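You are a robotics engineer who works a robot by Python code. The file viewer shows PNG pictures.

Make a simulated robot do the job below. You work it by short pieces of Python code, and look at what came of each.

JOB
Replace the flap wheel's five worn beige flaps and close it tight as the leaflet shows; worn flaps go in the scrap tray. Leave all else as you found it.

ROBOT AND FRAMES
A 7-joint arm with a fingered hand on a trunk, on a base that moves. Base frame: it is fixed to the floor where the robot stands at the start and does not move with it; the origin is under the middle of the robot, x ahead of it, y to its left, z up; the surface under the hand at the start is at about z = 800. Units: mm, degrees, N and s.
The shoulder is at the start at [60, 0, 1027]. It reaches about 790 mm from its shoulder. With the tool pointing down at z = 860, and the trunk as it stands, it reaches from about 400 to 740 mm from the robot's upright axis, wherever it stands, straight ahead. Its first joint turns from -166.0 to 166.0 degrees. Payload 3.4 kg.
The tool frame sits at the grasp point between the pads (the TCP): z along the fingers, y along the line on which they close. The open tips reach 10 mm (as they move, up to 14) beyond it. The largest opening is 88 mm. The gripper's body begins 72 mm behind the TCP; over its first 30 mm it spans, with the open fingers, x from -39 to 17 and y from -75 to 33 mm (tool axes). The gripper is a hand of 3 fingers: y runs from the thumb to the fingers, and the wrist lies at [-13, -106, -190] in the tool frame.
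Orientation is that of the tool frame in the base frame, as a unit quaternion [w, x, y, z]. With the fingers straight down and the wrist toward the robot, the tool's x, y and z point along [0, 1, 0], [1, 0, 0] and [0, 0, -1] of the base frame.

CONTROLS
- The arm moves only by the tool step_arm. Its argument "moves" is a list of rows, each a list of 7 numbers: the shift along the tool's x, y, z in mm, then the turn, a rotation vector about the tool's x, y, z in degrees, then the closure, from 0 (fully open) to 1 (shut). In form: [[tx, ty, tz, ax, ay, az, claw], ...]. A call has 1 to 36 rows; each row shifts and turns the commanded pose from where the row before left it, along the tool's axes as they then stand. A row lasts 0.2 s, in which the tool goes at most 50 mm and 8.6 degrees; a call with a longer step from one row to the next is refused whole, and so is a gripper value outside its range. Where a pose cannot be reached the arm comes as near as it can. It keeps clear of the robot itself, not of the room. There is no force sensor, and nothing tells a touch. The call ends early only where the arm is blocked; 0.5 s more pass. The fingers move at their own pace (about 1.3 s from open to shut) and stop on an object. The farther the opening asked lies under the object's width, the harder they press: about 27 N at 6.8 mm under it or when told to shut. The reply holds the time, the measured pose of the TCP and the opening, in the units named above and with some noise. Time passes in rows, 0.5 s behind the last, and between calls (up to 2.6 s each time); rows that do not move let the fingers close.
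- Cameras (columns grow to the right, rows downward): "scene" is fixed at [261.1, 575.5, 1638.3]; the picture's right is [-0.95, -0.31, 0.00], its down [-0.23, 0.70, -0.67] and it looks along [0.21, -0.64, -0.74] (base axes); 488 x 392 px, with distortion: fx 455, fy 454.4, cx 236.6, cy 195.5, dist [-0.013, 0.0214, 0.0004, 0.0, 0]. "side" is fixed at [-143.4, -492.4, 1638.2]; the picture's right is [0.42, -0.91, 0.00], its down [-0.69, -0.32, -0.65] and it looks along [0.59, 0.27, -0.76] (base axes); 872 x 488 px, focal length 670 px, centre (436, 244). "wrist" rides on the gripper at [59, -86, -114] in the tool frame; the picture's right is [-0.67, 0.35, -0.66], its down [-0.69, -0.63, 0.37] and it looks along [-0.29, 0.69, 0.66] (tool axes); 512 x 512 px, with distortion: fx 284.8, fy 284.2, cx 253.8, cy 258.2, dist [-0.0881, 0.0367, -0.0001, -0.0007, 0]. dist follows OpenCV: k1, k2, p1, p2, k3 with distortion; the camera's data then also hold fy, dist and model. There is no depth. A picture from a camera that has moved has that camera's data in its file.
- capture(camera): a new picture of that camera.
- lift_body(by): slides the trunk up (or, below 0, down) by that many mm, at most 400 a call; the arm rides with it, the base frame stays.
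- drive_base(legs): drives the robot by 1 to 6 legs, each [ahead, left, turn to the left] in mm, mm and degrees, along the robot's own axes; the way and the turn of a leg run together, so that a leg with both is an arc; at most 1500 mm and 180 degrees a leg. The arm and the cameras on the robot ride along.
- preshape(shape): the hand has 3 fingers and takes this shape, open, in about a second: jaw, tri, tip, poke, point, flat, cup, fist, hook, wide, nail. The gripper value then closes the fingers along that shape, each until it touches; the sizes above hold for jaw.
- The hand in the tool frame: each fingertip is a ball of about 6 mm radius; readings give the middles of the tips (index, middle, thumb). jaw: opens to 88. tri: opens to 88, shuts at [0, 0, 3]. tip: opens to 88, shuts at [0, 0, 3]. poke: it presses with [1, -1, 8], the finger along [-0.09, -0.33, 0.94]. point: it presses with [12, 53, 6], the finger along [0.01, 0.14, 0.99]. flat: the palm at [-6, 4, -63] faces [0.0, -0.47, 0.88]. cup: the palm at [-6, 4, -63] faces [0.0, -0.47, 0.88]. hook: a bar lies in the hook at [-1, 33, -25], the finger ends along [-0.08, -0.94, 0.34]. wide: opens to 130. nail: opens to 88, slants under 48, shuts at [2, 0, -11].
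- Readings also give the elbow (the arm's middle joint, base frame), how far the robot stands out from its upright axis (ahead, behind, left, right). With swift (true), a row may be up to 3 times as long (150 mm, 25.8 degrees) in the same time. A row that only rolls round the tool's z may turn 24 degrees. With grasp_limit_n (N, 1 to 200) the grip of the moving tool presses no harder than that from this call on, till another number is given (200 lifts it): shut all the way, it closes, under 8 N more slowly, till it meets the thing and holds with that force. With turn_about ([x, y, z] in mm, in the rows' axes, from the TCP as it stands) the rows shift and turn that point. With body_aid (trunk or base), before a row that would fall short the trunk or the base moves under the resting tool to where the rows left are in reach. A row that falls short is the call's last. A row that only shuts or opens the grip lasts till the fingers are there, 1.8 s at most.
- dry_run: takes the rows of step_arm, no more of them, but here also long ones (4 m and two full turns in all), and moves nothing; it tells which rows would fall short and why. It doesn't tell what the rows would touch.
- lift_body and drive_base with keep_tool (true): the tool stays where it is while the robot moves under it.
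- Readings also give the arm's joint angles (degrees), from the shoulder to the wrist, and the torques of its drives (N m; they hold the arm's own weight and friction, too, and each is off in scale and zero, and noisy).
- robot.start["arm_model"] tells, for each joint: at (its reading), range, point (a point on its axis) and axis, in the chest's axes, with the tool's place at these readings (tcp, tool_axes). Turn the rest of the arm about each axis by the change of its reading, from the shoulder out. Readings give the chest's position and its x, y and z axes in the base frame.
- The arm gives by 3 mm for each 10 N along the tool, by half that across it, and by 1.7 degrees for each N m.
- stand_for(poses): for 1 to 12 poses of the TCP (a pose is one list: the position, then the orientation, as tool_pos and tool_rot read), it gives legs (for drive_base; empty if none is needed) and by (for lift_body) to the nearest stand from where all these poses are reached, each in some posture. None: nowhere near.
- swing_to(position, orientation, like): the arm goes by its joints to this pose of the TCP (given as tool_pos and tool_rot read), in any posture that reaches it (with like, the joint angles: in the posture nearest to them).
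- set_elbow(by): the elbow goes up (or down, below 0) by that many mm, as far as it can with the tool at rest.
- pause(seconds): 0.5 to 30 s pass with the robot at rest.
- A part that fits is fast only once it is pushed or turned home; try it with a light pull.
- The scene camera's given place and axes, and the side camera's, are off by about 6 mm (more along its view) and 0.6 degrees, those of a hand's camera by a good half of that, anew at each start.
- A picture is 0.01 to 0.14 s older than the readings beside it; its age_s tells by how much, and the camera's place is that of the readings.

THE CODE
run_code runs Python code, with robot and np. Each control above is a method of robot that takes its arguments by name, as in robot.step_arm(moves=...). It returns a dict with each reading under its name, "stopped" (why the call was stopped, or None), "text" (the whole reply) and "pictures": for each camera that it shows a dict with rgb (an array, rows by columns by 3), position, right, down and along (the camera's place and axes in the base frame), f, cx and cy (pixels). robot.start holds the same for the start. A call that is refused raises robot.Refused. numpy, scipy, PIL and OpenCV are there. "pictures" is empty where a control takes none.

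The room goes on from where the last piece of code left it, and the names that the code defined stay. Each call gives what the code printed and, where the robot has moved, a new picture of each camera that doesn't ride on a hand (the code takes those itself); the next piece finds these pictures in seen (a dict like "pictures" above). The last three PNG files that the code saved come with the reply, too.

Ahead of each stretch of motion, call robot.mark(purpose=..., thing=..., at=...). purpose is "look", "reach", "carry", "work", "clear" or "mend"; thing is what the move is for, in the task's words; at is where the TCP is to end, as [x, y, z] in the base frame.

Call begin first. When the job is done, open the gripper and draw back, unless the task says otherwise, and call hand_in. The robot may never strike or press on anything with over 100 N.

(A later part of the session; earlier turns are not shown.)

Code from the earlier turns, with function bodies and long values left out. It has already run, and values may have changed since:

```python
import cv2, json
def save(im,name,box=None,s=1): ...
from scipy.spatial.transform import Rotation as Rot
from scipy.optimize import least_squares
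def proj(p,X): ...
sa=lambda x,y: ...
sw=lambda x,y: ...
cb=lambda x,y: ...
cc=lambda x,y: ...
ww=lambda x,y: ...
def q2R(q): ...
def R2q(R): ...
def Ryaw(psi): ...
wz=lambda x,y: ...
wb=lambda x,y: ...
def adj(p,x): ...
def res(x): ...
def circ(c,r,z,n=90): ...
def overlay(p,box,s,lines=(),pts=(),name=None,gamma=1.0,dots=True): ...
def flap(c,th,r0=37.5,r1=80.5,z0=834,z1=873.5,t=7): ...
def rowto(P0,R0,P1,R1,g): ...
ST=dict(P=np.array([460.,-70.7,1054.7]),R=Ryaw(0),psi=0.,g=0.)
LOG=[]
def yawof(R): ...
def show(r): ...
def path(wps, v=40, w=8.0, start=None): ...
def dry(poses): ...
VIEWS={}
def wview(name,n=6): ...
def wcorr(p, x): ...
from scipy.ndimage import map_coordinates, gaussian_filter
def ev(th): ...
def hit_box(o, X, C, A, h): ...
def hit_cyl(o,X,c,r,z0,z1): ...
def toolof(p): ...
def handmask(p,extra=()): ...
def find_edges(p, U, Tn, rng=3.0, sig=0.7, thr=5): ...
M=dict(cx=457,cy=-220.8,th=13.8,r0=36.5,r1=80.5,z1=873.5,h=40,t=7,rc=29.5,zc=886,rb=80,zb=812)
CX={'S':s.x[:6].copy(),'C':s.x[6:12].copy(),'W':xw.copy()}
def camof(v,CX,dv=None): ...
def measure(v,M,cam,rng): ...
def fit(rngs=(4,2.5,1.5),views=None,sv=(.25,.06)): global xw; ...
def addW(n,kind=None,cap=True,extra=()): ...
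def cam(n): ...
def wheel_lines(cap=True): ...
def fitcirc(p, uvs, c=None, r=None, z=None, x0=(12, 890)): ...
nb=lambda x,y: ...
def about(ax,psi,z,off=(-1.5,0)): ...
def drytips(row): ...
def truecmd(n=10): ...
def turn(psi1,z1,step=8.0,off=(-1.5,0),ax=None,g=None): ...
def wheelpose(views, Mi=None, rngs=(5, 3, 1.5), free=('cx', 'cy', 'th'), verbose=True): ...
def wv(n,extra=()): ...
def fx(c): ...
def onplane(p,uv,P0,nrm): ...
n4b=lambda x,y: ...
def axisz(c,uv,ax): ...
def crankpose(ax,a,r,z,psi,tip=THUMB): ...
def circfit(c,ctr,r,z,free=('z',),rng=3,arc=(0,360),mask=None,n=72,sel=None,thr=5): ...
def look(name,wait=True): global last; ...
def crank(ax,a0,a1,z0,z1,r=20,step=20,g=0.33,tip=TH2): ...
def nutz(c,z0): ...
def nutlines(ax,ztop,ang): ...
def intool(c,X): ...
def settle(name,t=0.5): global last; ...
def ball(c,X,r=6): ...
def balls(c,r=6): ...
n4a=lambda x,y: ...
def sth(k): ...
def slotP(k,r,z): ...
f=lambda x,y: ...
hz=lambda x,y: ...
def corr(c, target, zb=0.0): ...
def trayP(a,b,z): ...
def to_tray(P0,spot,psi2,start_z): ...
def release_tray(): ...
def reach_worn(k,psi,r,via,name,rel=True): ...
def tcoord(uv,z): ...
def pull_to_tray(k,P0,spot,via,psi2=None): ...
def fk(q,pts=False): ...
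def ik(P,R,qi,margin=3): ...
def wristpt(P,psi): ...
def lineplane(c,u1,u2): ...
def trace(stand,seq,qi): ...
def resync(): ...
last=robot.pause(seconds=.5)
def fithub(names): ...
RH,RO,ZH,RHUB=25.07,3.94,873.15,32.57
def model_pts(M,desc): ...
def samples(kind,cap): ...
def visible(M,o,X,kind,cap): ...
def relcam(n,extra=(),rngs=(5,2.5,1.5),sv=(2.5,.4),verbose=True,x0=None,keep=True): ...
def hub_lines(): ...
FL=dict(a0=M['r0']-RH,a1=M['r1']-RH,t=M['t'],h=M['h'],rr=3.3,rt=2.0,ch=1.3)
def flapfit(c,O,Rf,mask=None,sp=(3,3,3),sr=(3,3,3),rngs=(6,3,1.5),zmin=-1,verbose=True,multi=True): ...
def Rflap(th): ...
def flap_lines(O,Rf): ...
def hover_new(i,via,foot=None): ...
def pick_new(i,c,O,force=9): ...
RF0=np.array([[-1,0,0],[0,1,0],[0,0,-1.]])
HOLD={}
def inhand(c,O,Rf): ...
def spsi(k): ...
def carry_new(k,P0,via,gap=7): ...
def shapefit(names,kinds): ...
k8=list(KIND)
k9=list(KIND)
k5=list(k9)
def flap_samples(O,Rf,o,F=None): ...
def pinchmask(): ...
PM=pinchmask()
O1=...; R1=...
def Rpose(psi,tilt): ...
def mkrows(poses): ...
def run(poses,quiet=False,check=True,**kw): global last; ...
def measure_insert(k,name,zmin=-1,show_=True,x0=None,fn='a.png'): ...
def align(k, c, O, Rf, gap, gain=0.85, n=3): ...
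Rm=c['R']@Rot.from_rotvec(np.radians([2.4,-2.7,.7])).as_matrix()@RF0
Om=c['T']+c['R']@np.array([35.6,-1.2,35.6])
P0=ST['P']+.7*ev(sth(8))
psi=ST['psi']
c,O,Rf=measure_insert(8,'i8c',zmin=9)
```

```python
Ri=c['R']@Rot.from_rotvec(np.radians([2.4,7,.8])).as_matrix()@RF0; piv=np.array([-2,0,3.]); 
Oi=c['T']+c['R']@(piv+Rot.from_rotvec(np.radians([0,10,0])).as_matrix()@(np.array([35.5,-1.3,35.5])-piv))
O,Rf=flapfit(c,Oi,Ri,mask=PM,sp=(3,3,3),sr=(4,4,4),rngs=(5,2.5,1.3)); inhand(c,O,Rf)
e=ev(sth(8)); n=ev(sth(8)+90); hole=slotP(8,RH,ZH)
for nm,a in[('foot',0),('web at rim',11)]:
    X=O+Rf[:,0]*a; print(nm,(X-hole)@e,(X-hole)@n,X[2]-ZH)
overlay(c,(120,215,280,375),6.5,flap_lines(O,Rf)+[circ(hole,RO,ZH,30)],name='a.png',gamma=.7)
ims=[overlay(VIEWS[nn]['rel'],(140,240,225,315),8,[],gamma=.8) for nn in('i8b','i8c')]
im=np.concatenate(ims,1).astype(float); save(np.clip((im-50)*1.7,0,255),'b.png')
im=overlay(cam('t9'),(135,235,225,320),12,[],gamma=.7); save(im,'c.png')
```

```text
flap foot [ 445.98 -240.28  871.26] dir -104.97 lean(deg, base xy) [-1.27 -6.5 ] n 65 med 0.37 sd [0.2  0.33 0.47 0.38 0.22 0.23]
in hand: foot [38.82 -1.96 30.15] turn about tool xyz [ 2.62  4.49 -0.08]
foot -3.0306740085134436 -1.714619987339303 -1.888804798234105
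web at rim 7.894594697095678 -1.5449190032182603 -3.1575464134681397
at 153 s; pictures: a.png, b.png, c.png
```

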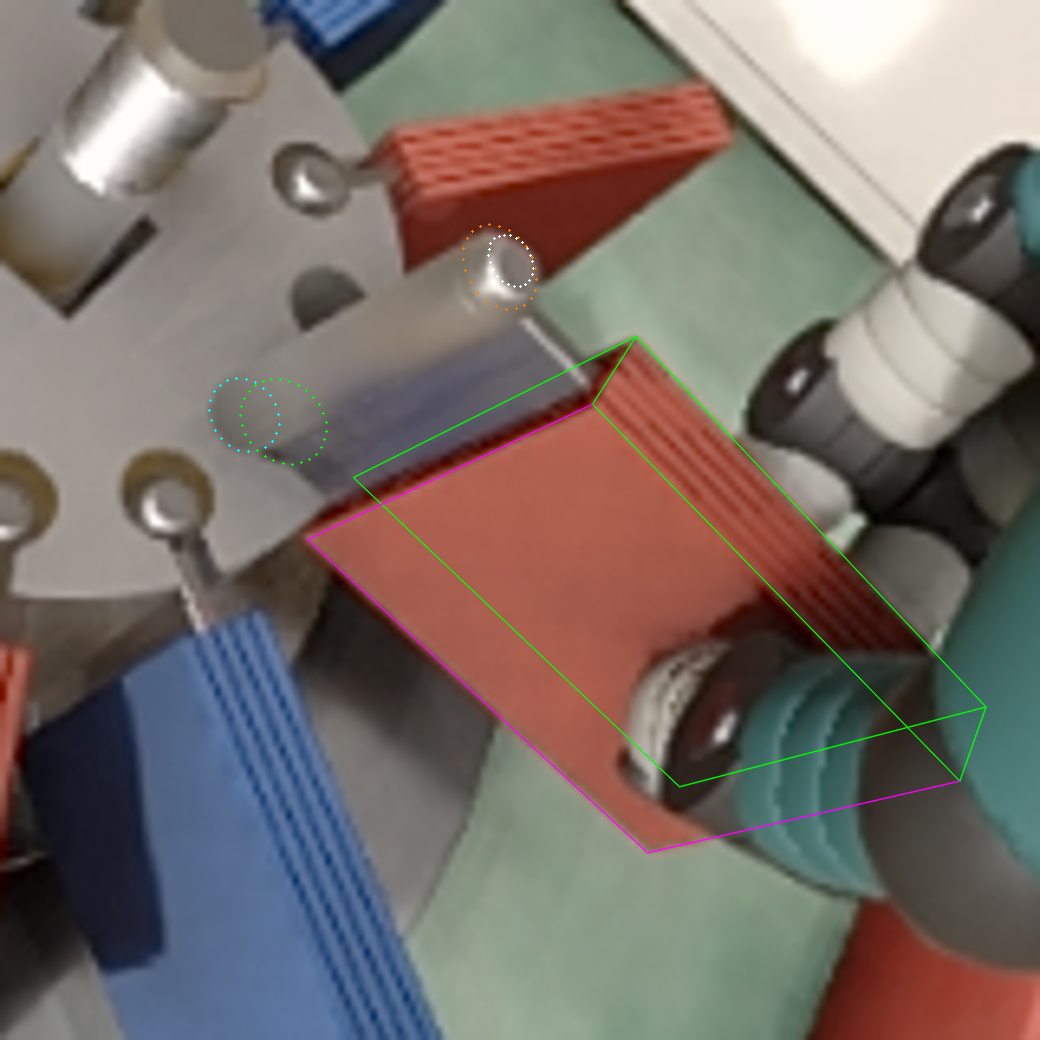

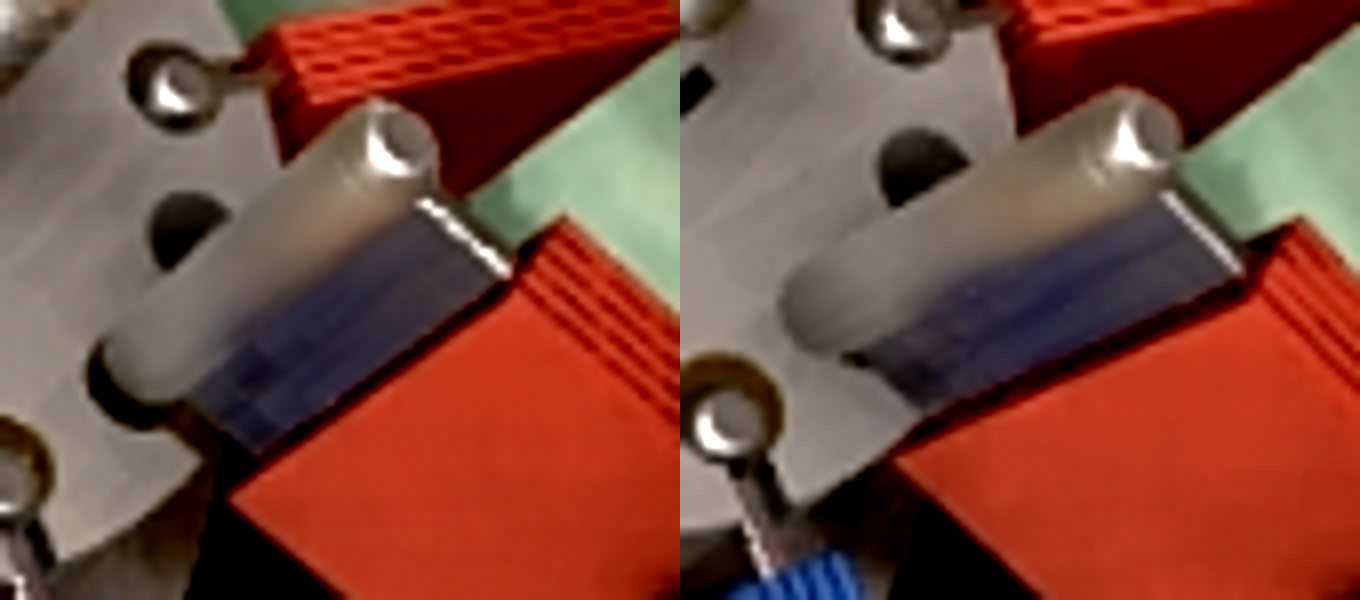

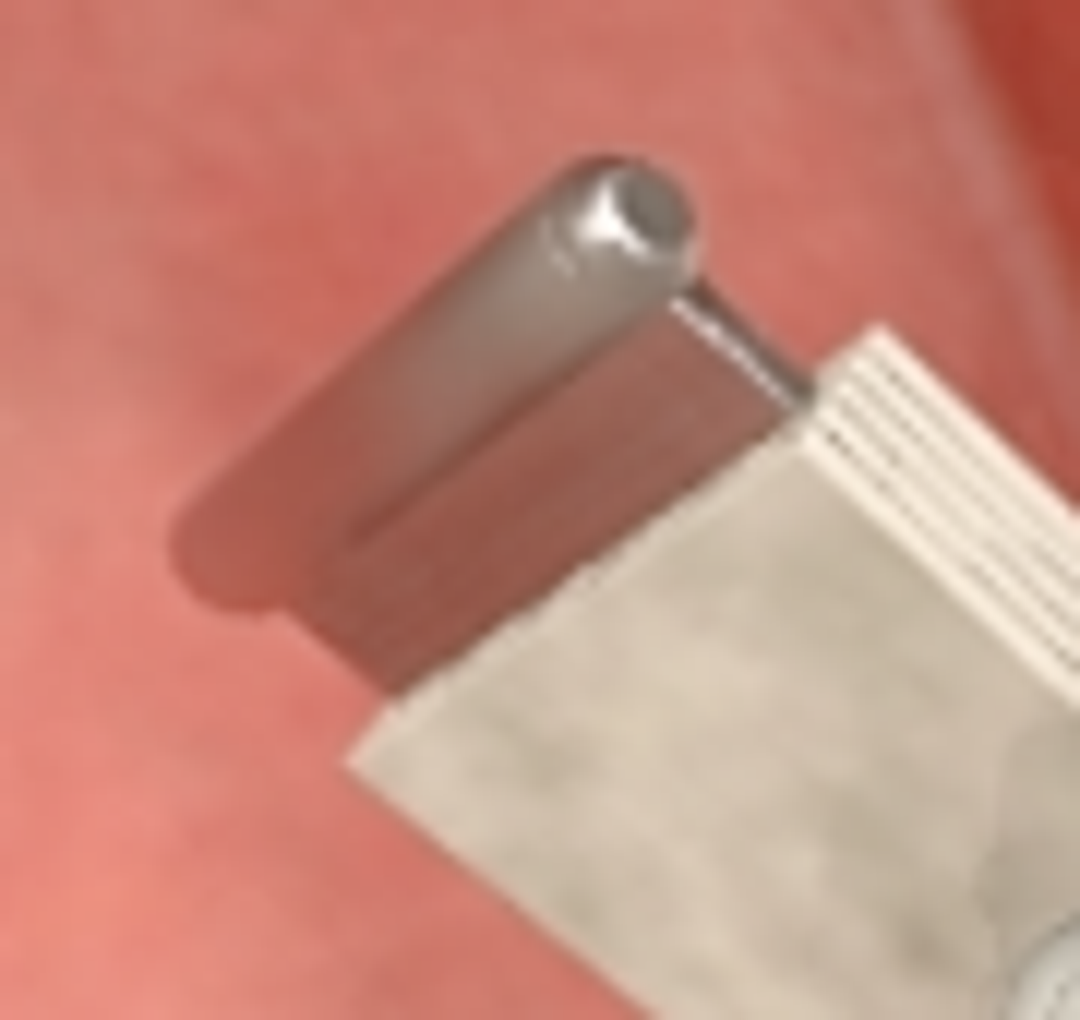

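```python
M.update(r0=36.56,r1=81.13,h=39.16,t=7.78,z1=872.79)
_mp2=model_pts
def model_pts(M,desc):
    d=np.array(desc,float); X=_mp2(M,d); X[d[:,0]>=3,2]=ZH; return X
pts=proj(c,O+np.array([(a,s_,z) for a in(-5,FL['a1']+1) for s_ in(-5,5) for z in(-1,FL['h']+1)])@Rf.T); hull=cv2.convexHull(pts.astype(np.int32)).reshape(-1,2)
Ot,Rt=intool(c,O),c['R'].T@Rf
c=relcam('i8c',extra=[hull]); cb_=relcam('i8b',extra=[hull])
for sc in(1,.992):
    FL.update(a0=11.49*sc,a1=56.06*sc,t=7.78*sc,h=39.16*sc,rr=3.25)
    O,Rf=flapfit(c,c['T']+c['R']@Ot,c['R']@Rt,mask=PM,sp=(3,3,3),sr=(4,4,4),rngs=(3,2,1.3),multi=False); inhand(c,O,Rf)
    print('  c foot',(O-hole)@e,(O-hole)@n,O[2]-ZH)
    Ob,Rb=flapfit(cb_,cb_['T']+cb_['R']@np.array([35.6,-2,34.5]),cb_['R']@Rot.from_rotvec(np.radians([2.4,-2.7,.7])).as_matrix()@RF0,mask=PM,sp=(3,3,3),sr=(4,4,4),rngs=(3,2,1.3)); inhand(cb_,Ob,Rb)
    print('  b foot',(Ob-hole)@e,(Ob-hole)@n,Ob[2]-ZH)
overlay(c,(140,240,260,360),9,flap_lines(O,Rf)+[circ(hole,RO,ZH,30)],name='a.png',gamma=.7)
overlay(cb_,(140,240,260,360),9,flap_lines(Ob,Rb)+[circ(hole,RO,ZH,30)],name='b.png',gamma=.7)
```

```text
i8c hand true [ 436.35 -279.03  899.98] yaw -15.2 true-read [ 0.4   0.01  0.16  0.06 -0.1   0.79] n 279 med 0.28 play [ 0.6 -5.2  0.4 -0.4 -0.4  0.1 -6.1]
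i8b hand true [ 437.29 -278.32  909.31] yaw -15.21 true-read [ 0.72 -0.44  0.55 -0.06 -0.15  0.64] n 282 med 0.28 play [ 0.6 -5.2  0.4 -0.4 -0.3 -0.  -6.1]
flap foot [ 445.65 -240.19  871.66] dir -104.94 lean(deg, base xy) [-0.89 -6.53] n 67 med 0.39 sd [0.2  0.33 0.5  0.39 0.25 0.23]
in hand: foot [38.84 -2.31 29.71] turn about tool xyz [ 3.08  4.42 -0.12]
  c foot -3.0297469063348337 -2.0538215333320253 -1.4858570597638163
flap foot [ 447.39 -243.4   873.92] dir -106.87 lean(deg, base xy) [1.44 2.5 ] n 64 med 0.53 sd [0.18 0.39 0.6  0.34 0.27 0.29]
in hand: foot [35.06 -0.79 36.66] turn about tool xyz [ 2.89 -4.88  1.68]
  b foot -0.4169183014115716 0.4921954036137872 0.7729548363013237
flap foot [ 445.07 -239.99  872.64] dir -104.97 lean(deg, base xy) [-0.8  -6.53] n 67 med 0.41 sd [0.2  0.33 0.5  0.39 0.25 0.23]
in hand: foot [38.92 -2.88 28.72] turn about tool xyz [ 3.17  4.4  -0.09]
  c foot -3.0637510994129897 -2.663461361661654 -0.513980432121798
flap foot [ 446.   -242.49  876.7 ] dir -106.15 lean(deg, base xy) [0.78 1.07] n 66 med 0.51 sd [0.16 0.35 0.54 0.33 0.26 0.27]
in hand: foot [35.68 -2.25 33.84] turn about tool xyz [ 2.67 -3.3   0.98]
  b foot -0.9176929496222664 -1.0892159166958844 3.5482117151092325
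at 153 s; pictures: a.png, b.png
```

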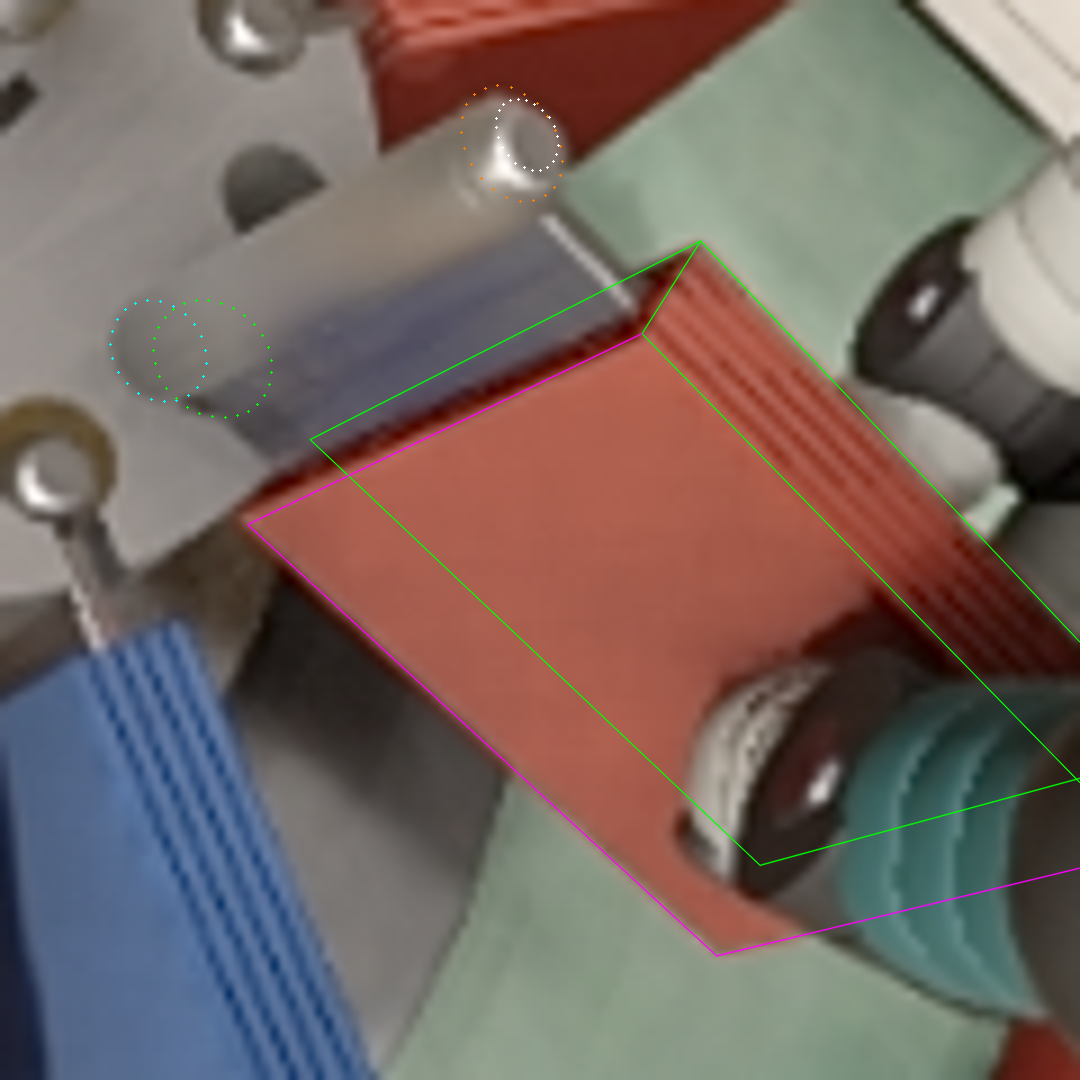

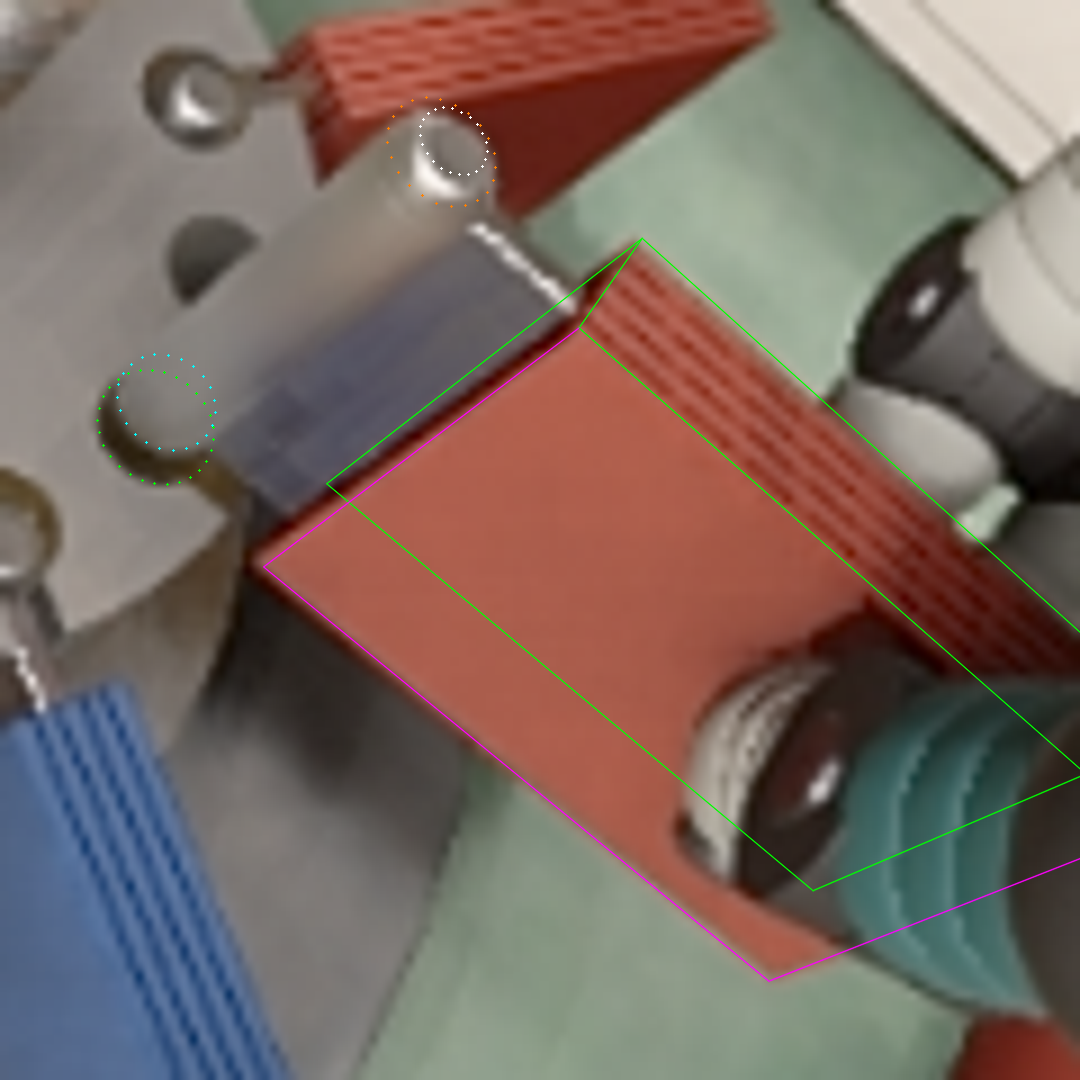

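```python
GAM=2.2
def find_edges(p,U,Tn,rng=3.0,sig=0.6,thr=5):
    key='sm%.1f'%GAM
    if 'sm0' not in p: p['sm0']=[gaussian_filter(np.asarray(p['rgb'],float)[:,:,c],sig) for c in range(3)]
    if key not in p: p[key]=[gaussian_filter(255*(np.asarray(p['rgb'],float)[:,:,c]/255)**GAM,sig) for c in range(3)]
    N=np.stack([-Tn[:,1],Tn[:,0]],1); ss=np.arange(-rng-.75,rng+.76,.25); s2=ss[2:-2]; i=np.arange(len(U))
    Q=U[:,None,None]+N[:,None,None]*ss[None,:,None,None]+Tn[:,None,None]*np.array([-1.5,-.75,0,.75,1.5])[None,None,:,None]
    def grad(im):
        prof=np.stack([map_coordinates(c,[Q[...,1],Q[...,0]],order=3,mode='nearest',prefilter=False).mean(2) for c in im],-1)
        return np.linalg.norm(prof[:,4:]-prof[:,:-4],axis=2)
    g0=grad(p['sm0']); g=grad(p[key])
    k=np.argmax(g0*np.exp(-.5*(s2/(rng*1.2))**2),1); st=g0[i,k]
    for _ in range(4):
        kk=np.clip(k,1,len(s2)-2); k=np.where(g[i,kk+1]>g[i,kk],kk+1,np.where(g[i,kk-1]>g[i,kk],kk-1,kk))
    ok=(k>0)&(k<len(s2)-1); k=np.clip(k,1,len(s2)-2)
    a,b,c=g[i,k-1],g[i,k],g[i,k+1]; off=s2[k]+.25*np.clip(.5*(a-c)/np.minimum(a-2*b+c,-1e-6),-1,1)
    return U+N*off[:,None],N,ok&(st>thr),st
for GAM in(2.2,3.0):
    print('gamma',GAM)
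    xs_=shapefit(['f8a','f8b','f9a','f9b','f5a'],[k8,k8,k9,k9,k5]); M.update(zip(['r0','r1','h','t','z1'],xs_))
    FL.update(a0=xs_[0]-RH,a1=xs_[1]-RH,t=xs_[3],h=xs_[2],rr=3.25)
    c=relcam('i8c',extra=[hull]); cb_=relcam('i8b',extra=[hull])
    O,Rf=flapfit(c,c['T']+c['R']@Ot,c['R']@Rt,mask=PM,sp=(3,3,3),sr=(4,4,4),rngs=(3,2,1.3)); inhand(c,O,Rf)
    print('  c foot',(O-hole)@e,(O-hole)@n,O[2]-ZH)
    Ob,Rb=flapfit(cb_,cb_['T']+cb_['R']@np.array([35.6,-2,34.5]),cb_['R']@Rot.from_rotvec(np.radians([2.4,-2,.7])).as_matrix()@RF0,mask=PM,sp=(3,3,3),sr=(4,4,4),rngs=(3,2,1.3)); inhand(cb_,Ob,Rb)
    print('  b foot',(Ob-hole)@e,(Ob-hole)@n,Ob[2]-ZH)
```

```text
gamma 2.2
{'r0': np.float64(36.74), 'r1': np.float64(81.39), 'h': np.float64(39.74), 't': np.float64(7.74), 'z1': np.float64(872.8)} [0.03 0.05 0.14 0.02 0.04]
i8c hand true [ 436.26 -279.05  900.13] yaw -15.17 true-read [ 0.31 -0.01  0.31  0.11 -0.06  0.82] n 282 med 0.3 play [ 0.7 -5.3  0.5 -0.4 -0.2  0.2 -5.9]
i8b hand true [ 437.21 -278.35  909.47] yaw -15.16 true-read [ 0.65 -0.46  0.71 -0.   -0.13  0.68] n 284 med 0.29 play [ 0.6 -5.2  0.5 -0.3 -0.1  0.2 -6. ]
flap foot [ 446.   -240.39  871.08] dir -105.14 lean(deg, base xy) [-1.19 -6.14] n 67 med 0.4 sd [0.2  0.33 0.49 0.37 0.22 0.22]
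in hand: foot [38.73 -1.83 30.5 ] turn about tool xyz [2.65 4.08 0.11]
  c foot -2.9336089950807587 -1.6673917324984884 -2.074732510351282
flap foot [ 447.08 -243.06  874.95] dir -106.44 lean(deg, base xy) [0.37 1.55] n 68 med 0.49 sd [0.17 0.35 0.53 0.31 0.24 0.25]
in hand: foot [35.35 -1.03 35.82] turn about tool xyz [ 2.11 -3.71  1.29]
  b foot -0.6583852207006241 0.10023353930449781 1.7993445988074654
gamma 3.0
{'r0': np.float64(36.82), 'r1': np.float64(81.54), 'h': np.float64(40.01), 't': np.float64(7.69), 'z1': np.float64(872.79)} [0.03 0.06 0.14 0.02 0.04]
i8c hand true [ 436.2  -279.05  900.2 ] yaw -15.17 true-read [ 0.25 -0.01  0.37  0.13 -0.06  0.82] n 281 med 0.38 play [ 0.7 -5.2  0.5 -0.4 -0.2  0.2 -5.9]
i8b hand true [ 437.18 -278.36  909.54] yaw -15.14 true-read [ 0.61 -0.47  0.78  0.02 -0.13  0.7 ] n 285 med 0.37 play [ 0.7 -5.2  0.5 -0.3 -0.1  0.2 -5.9]
flap foot [ 446.17 -240.48  870.77] dir -105.23 lean(deg, base xy) [-1.28 -6.05] n 69 med 0.47 sd [0.21 0.34 0.5  0.36 0.22 0.23]
in hand: foot [38.68 -1.6  30.89] turn about tool xyz [2.54 3.99 0.21]
  c foot -2.8944795788440296 -1.471827771477145 -2.376834190454929
flap foot [ 447.33 -243.2   874.68] dir -106.62 lean(deg, base xy) [0.1  1.67] n 67 med 0.47 sd [0.17 0.34 0.53 0.3  0.24 0.25]
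in hand: foot [35.28 -0.72 36.19] turn about tool xyz [ 1.8  -3.78  1.47]
  b foot -0.5927822853547585 0.3821247081353621 1.5280062715951317
at 153 s; pictures: none, as the robot has not moved
```

```python
GAM=2.2; M.update(r0=36.74,r1=81.39,h=39.74,t=7.74,z1=872.8); FL.update(a0=36.74-RH,a1=81.39-RH,t=7.74,h=39.74,rr=3.25)
DB=2.0  # depth bias, mm along the ray
def debias(c,O):
    v=O-c['position']; return O-DB*v/np.linalg.norm(v)
def measure_insert(k,name,zmin=-1,x0=None,fn='a.png',pitches=(0,)):
    p=look(name); c0=wcorr(p,CX['W']); T,R=toolof(p)
    O=T+R@HOLD['O']; Rf=R@HOLD['R']; pts=proj(c0,O+np.array([(a,s_,z) for a in(-7,FL['a1']+1) for s_ in(-6,6) for z in(-1,FL['h']+2)])@Rf.T)
    hull=cv2.convexHull(pts.astype(np.int32)).reshape(-1,2)
    c=relcam(name,extra=[hull],x0=x0); best=None; piv=np.array([-2,0,3.])
    for pt in pitches:
        dR=Rot.from_rotvec(np.radians([0,pt,0])).as_matrix()
        O,Rf=flapfit(c,c['T']+c['R']@(piv+dR@(HOLD['O']-piv)),c['R']@dR@HOLD['R'],mask=PM,sp=(2,1.5,1.5),sr=(3,3,2),zmin=zmin,rngs=(4,2.2,1.3),verbose=False)
        if best is None or flapfit.sc>best[0]: best=(flapfit.sc,O,Rf)
    _,O,Rf=best; inhand(c,O,Rf); hole=slotP(k,RH,ZH)
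    overlay(c,(120,215,280,375),6.5,flap_lines(O,Rf)+[circ(hole,RO,ZH,30)]+[circ(slotP(k+j,RH,0),RO,ZH,24) for j in(-2,2)],name=fn,gamma=.7)
    O=debias(c,O); up=Rf[:,2]; at=O+up*(ZH-O[2])/up[2]
    e=ev(sth(k)); n=ev(sth(k)+90); d=(at if O[2]<ZH else O)-hole; v=O-c['position']; ra=O+v*(ZH-O[2])/v[2]-hole
    print('score %.0f foot-hole: radial %.2f side %.2f height %.2f | along the ray radial %.2f side %.2f | lean radial %.2f side %.2f yaw %.2f'%(best[0],d@e,d@n,O[2]-ZH,ra@e,ra@n,np.degrees(up@e),np.degrees(up@n),np.degrees(Rf[:,0]@n)))
    return c,O,Rf
def flapfit(c,O,Rf,mask=None,sp=(3,3,3),sr=(3,3,3),rngs=(6,3,1.5),zmin=-1,verbose=True,multi=True):
    o=np.array(c['position']); O=np.array(O,float); best=None
    pose=lambda x:(O+Rf@x[:3],Rf@Rot.from_rotvec(np.radians(x[3:])).as_matrix())
    for x in [np.zeros(6)]+([np.r_[1.8*ev(a),0,0,0] for a in(0,90,180,270)] if multi else []):
        for rng in rngs:
            O1,R1=pose(x); A,B,oc=flap_samples(O1,R1,o); As=A+(oc-A)/np.linalg.norm(oc-A,axis=1)[:,None]*.5
            ok=~hit_box(oc,As,np.array([(FL['a0']+FL['a1'])/2,0,FL['h']/2]),np.eye(3),np.array([FL['a1']-FL['a0'],FL['t'],FL['h']])/2-.02)
            ok&=~(hit_cyl(oc,As,np.zeros(3),FL['rr']+.5,0,FL['h'])&(A[:,0]>6))&~(hit_box(oc,As,np.array([6,0,20]),np.eye(3),np.array([5.3,1,19.7]))&(A[:,0]>6))&((A[:,2]>zmin)|((A[:,0]>6)&(zmin<100)&bodyall))
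            U=proj(c,O1+A@R1.T); Tn=proj(c,O1+B@R1.T)-U; Tn/=np.linalg.norm(Tn,axis=1)[:,None]; ok&=(U>4).all(1)&(U<507).all(1)
            if mask is not None: ok&=mask[np.clip(U[:,1].astype(int),0,511),np.clip(U[:,0].astype(int),0,511)]==0
            E,N,g,st=find_edges(c,U[ok],Tn[ok],rng); A=A[ok][g];E=E[g];N=N[g]
            def res(x):
                O1,R1=pose(x); e=((proj(c,O1+A@R1.T)-E)*N).sum(1); return np.r_[np.sign(e)*np.sqrt(np.log1p((e/(.27*rng))**2))*.7,x[:3]/sp,x[3:]/sr]
            so=least_squares(res,x,max_nfev=20); x=so.x
        e=np.abs(so.fun[:-6])/.7; sc=np.exp(-.5*(e/.8)**2).sum()-.5*(so.fun[-6:]**2).sum()
        if best is None or sc>best[0]: best=(sc,x,len(A),np.median(e),np.sqrt(np.diag(np.linalg.inv(so.jac.T@so.jac))))
    O1,R1=pose(best[1]); flapfit.sc=best[0]
    if verbose: print('flap foot',O1,'dir',np.degrees(np.arctan2(R1[1,0],R1[0,0])).round(2),'lean',np.degrees(R1[:2,2]),'n',best[2],'med',best[3].round(2))
    return O1,R1
bodyall=True
def align(k,c,O,Rf,gap,gain=.85,n=3,onray=True):
    # stand the flap upright; bring its foot onto the camera's line of sight to the hole
    rv=gain*Rot.from_matrix(Rflap(sth(k))@Rf.T).as_rotvec(); dR=Rot.from_rotvec(rv).as_matrix()
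    v=dR@(O-c['position']); v=v/-v[2]; foot=slotP(k,RH,ZH)-gap*(v if onray else np.array([0,0,-1.]))
    Tn=foot-dR@(O-c['T']); P1=ST['P']+Tn-c['T']; psi=ST['psi']+np.degrees(rv[2])
    tl=np.degrees(Rot.from_matrix(Ryaw(psi).T@dR@ST['R']).as_rotvec()); P0,p0,t0=ST['P'].copy(),ST['psi'],ST['tilt'].copy()
    print('shift',P1-P0,'tilt',tl); assert np.linalg.norm((P1-P0)[:2])<12 and np.abs(tl).max()<9
    return [(P0+(P1-P0)*[f,f,(i+1)/n],p0+(psi-p0)*f,1.,t0+(tl-t0)*f) for i,f in enumerate(np.minimum(1,np.arange(1,n+1)/(n-1)))]
HOLD['O']=np.array([38.7,-1.8,30.5]); HOLD['R']=Rot.from_rotvec(np.radians([2.6,4.1,0])).as_matrix()@RF0
robot.mark(purpose='mend',thing='new red flap',at=list(ST['P']+[0,0,7]))
P0=ST['P'].copy(); run([(P0+[0,0,3],psi,1.),(P0+[0,0,8],psi,1.)])
c,O,Rf=measure_insert(8,'i8d',pitches=(0,-4))
```

```text
t 154.3 pos [ 434.2 -279.4  907.5] err [-1.65 -1.29  1.28] rot err [-0.31 -0.01  0.16] psi -15.9 w 5.8 stopped None
  tips [[5.6, 4.6, 1.6], [-8.9, 6.0, 3.3], [-0.6, -10.4, 2.8]] q [21.1, 19.2, -31.5, 113.5, 66.2, 44.5, -97.2] tau [-0.31, -10.81, -1.34, -3.78, 0.3, 0.15, 0.11]
i8d hand true [ 436.22 -279.65  906.79] yaw -15.12 true-read [ 0.59 -0.75 -0.81 -0.02 -0.13  0.67] n 281 med 0.29 play [ 0.6 -5.2  0.4 -0.3 -0.2  0.2 -5.9]
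in hand: foot [36.79 -1.06 34.2 ] turn about tool xyz [ 0.18 -1.53  0.51]
score 41 foot-hole: radial -0.66 side -1.73 height 2.51 | along the ray radial -0.45 side -0.18 | lean radial 0.61 side -1.94 yaw 0.26
at 154 s; pictures: scene, side, a.png
```

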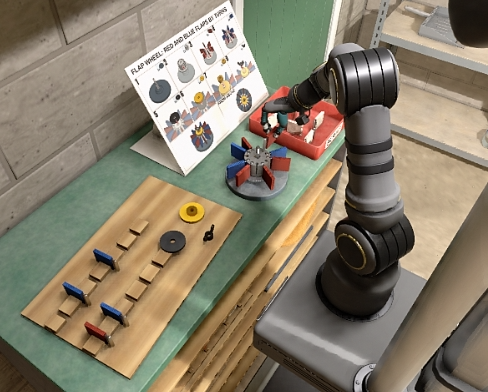

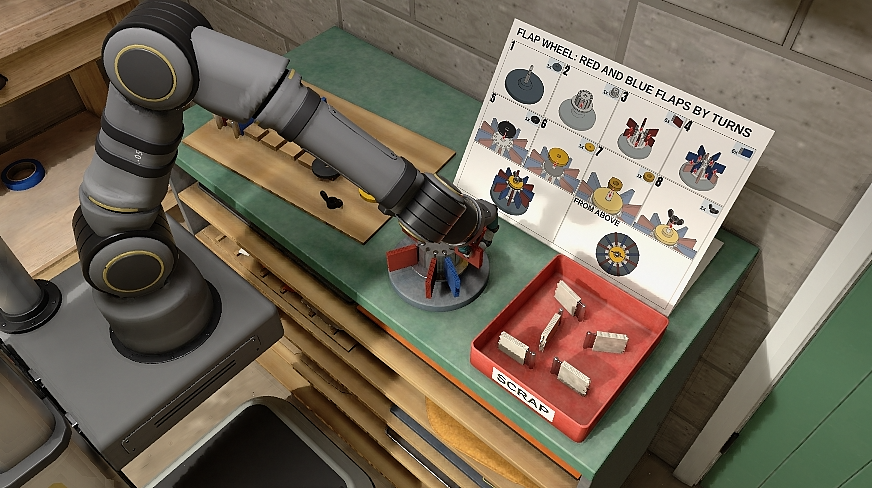

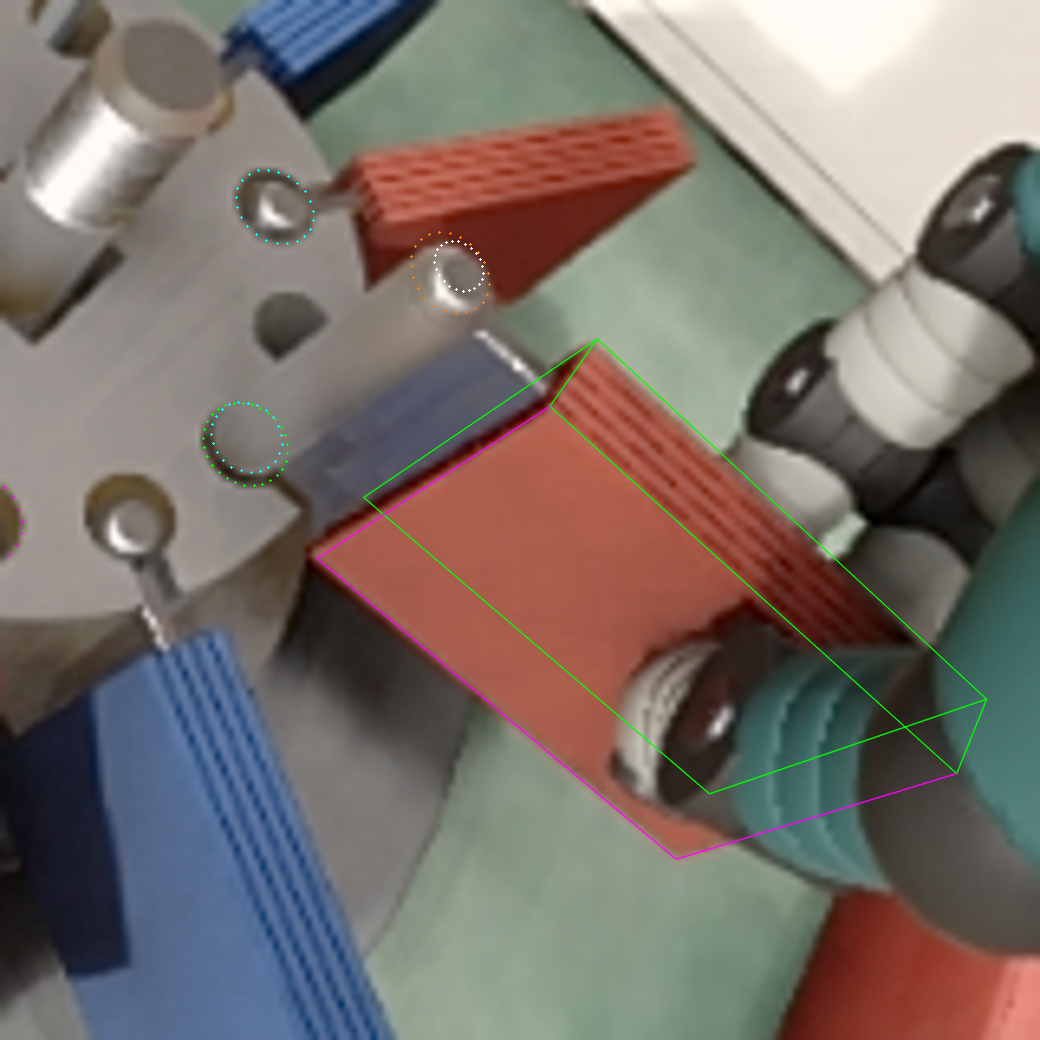

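```python
robot.mark(purpose='carry',thing='new red flap',at=list(slotP(8,62,867)))
al=align(8,c,O,Rf,0.,n=3); P1,ps,g,tl=al[-1]
al=[(ST['P']+(P1-ST['P'])*f,ps,1.,ST['tilt']+(tl-ST['tilt'])*f) for f in(.4,.75,1)]
run(al+[(P1+[0,0,-1.5],ps,1.,tl),(P1+[0,0,-3],ps,1.,tl)])
c,O,Rf=measure_insert(8,'i8e',zmin=6,pitches=(0,4))
```

```text
shift [ 2.29 -1.05 -2.22] tilt [-0.35  1.78  0.02]
t 155.6 pos [ 437.2 -280.1  902.9] err [-0.94 -0.94  1.9 ] rot err [-0.44 -0.15 -0.08] psi -16.2 w 5.7 stopped None
  tips [[5.6, 4.6, 1.6], [-8.9, 6.0, 3.3], [-0.6, -10.4, 2.8]] q [20.1, 20.1, -31.4, 112.8, 64.9, 43.2, -95.3] tau [0.05, -9.77, -0.8, -3.4, 0.43, 0.14, 0.02]
i8e hand true [ 439.26 -280.48  902.78] yaw -15.58 true-read [ 2.5   0.2   0.45  0.09 -0.06  0.75] n 274 med 0.27 play [ 0.6 -5.2  0.5 -0.4 -0.3  0.1 -6.1]
in hand: foot [36.77 -0.65 34.62] turn about tool xyz [ 0.36 -0.95  0.56]
score 43 foot-hole: radial -0.35 side 1.31 height -2.27 | along the ray radial -0.59 side -0.00 | lean radial 0.58 side -0.22 yaw -0.27
at 156 s; pictures: scene, side, a.png
```

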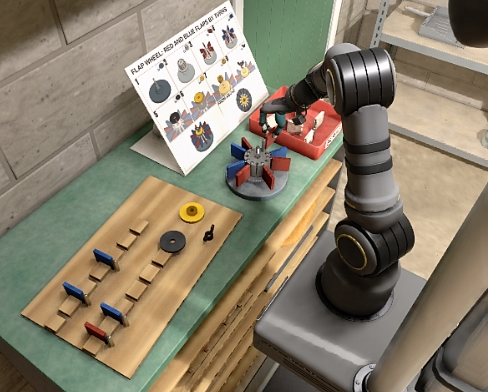

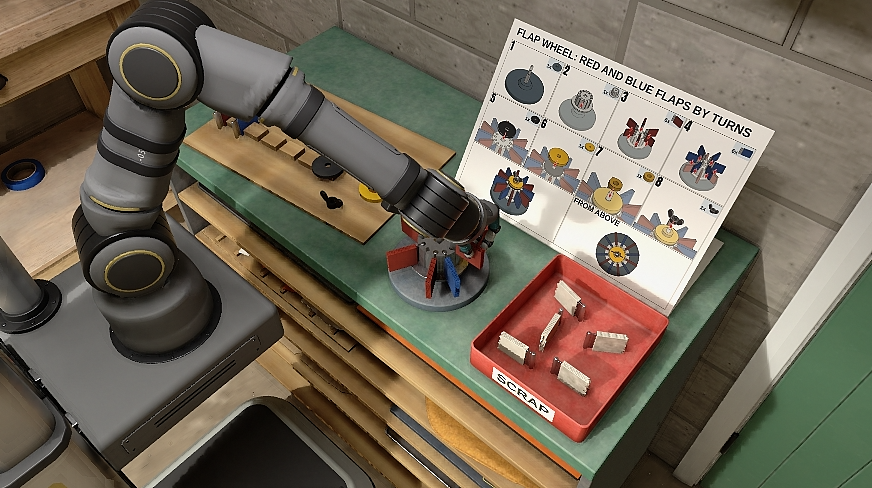

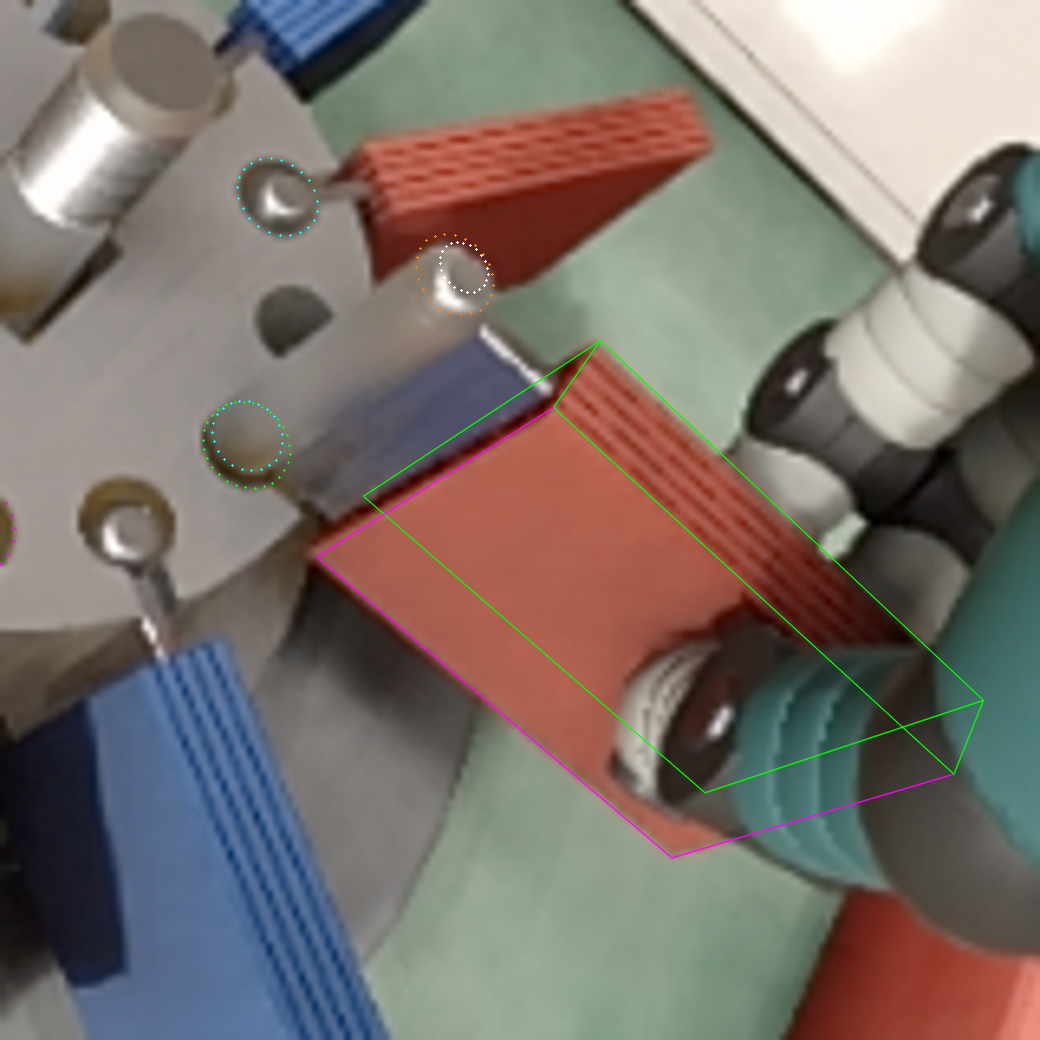

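```python
P0=ST['P'].copy(); psi=ST['psi']
run([(P0-[0,0,z],psi,1.) for z in(1.5,3.5,6,8)])
c,O,Rf=measure_insert(8,'i8f',zmin=14,pitches=(0,5))
```

```text
t 156.7 pos [ 437.8 -282.6  894.4] err [-0.34 -3.44  1.4 ] rot err [ 0.22 -0.08 -0.08] psi -16.2 w 5.7 stopped None
  tips [[5.6, 4.6, 1.6], [-8.9, 6.0, 3.3], [-0.6, -10.4, 2.8]] q [20.8, 21.5, -31.0, 112.5, 66.1, 43.3, -96.3] tau [-1.36, -8.44, 1.02, -2.06, 0.24, 0.87, 0.13]
i8f hand true [ 438.61 -282.34  895.67] yaw -15.62 true-read [ 0.78  0.01  1.87 -0.03 -0.1   0.62] n 271 med 0.32 play [ 0.6 -5.1  0.6 -0.3 -0.2  0.  -6. ]
in hand: foot [38.56  0.17 30.4 ] turn about tool xyz [ 0.32  7.18 -0.51]
score 43 foot-hole: radial 0.51 side 1.88 height -4.85 | along the ray radial -0.65 side -1.02 | lean radial 9.08 side -0.04 yaw 0.80
at 157 s; pictures: scene, side, a.png
```

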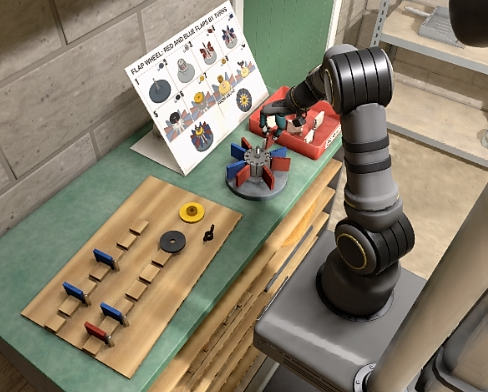

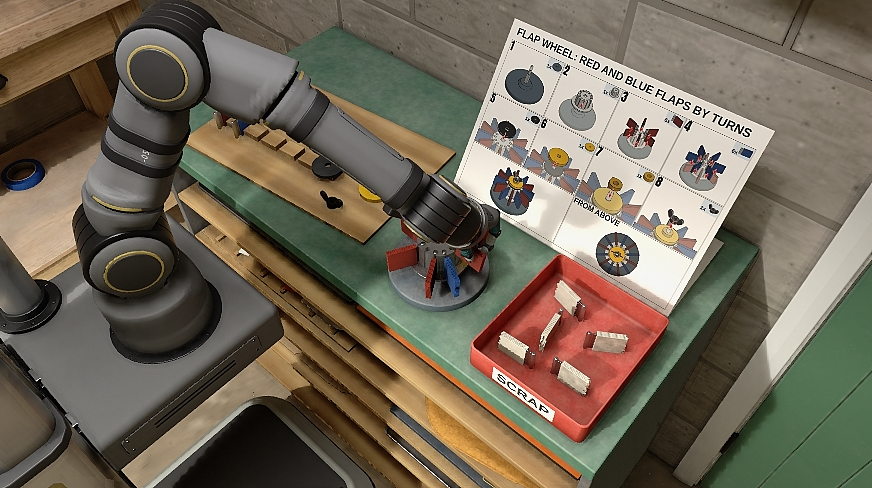

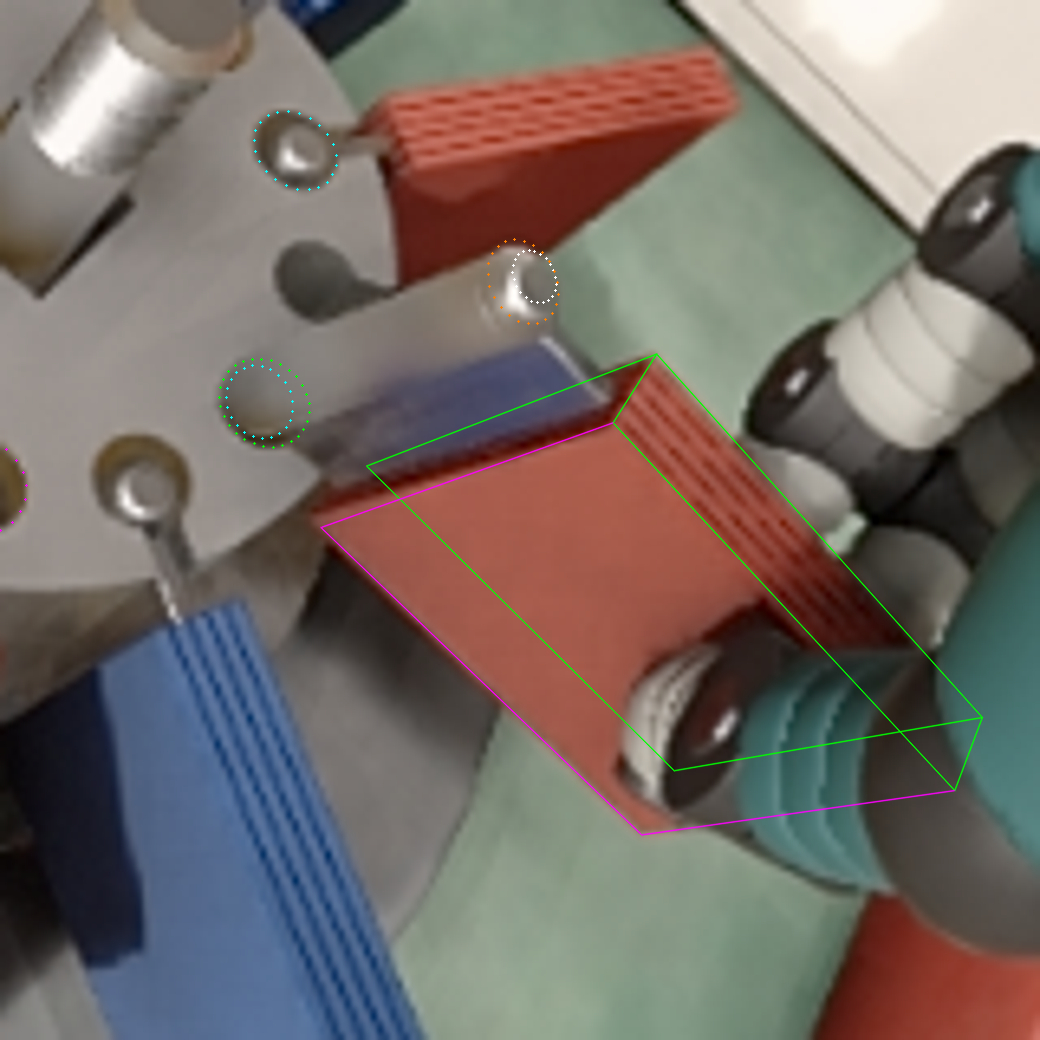

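```python
def slit(k,w=1.2): 
    return [np.array([slotP(k,r,ZH)+sd*w*ev(sth(k)+90) for r in(RH+3.7,RHUB)]) for sd in(-1,1)]
def enh(I,lo=40,hi=190): return np.clip((I.astype(float)-lo)*255/(hi-lo),0,255)
ims=[]
for nn in('i8d','i8e','i8f'):
    cc_=VIEWS[nn]['rel']; u=proj(cc_,slotP(8,28,ZH))[0].astype(int); box=(u[0]-17,u[1]-19,u[0]+21,u[1]+19)
    ims.append(np.concatenate([enh(overlay(cc_,box,13,[],gamma=.8)),enh(overlay(cc_,box,13,slit(8)+[circ(slotP(8,RH,0),RO,ZH,30)],gamma=.8))],0))
save(np.concatenate(ims,1),'a.png')
cc_=VIEWS['f5b']['rel']; u=proj(cc_,slotP(3,30,ZH))[0].astype(int); I1=overlay(cc_,(u[0]-25,u[1]-25,u[0]+55,u[1]+25),14,slit(3)+slit(4),gamma=1.2)
save(I1,'b.png')
```

```text
at 157 s; pictures: a.png, b.png
```

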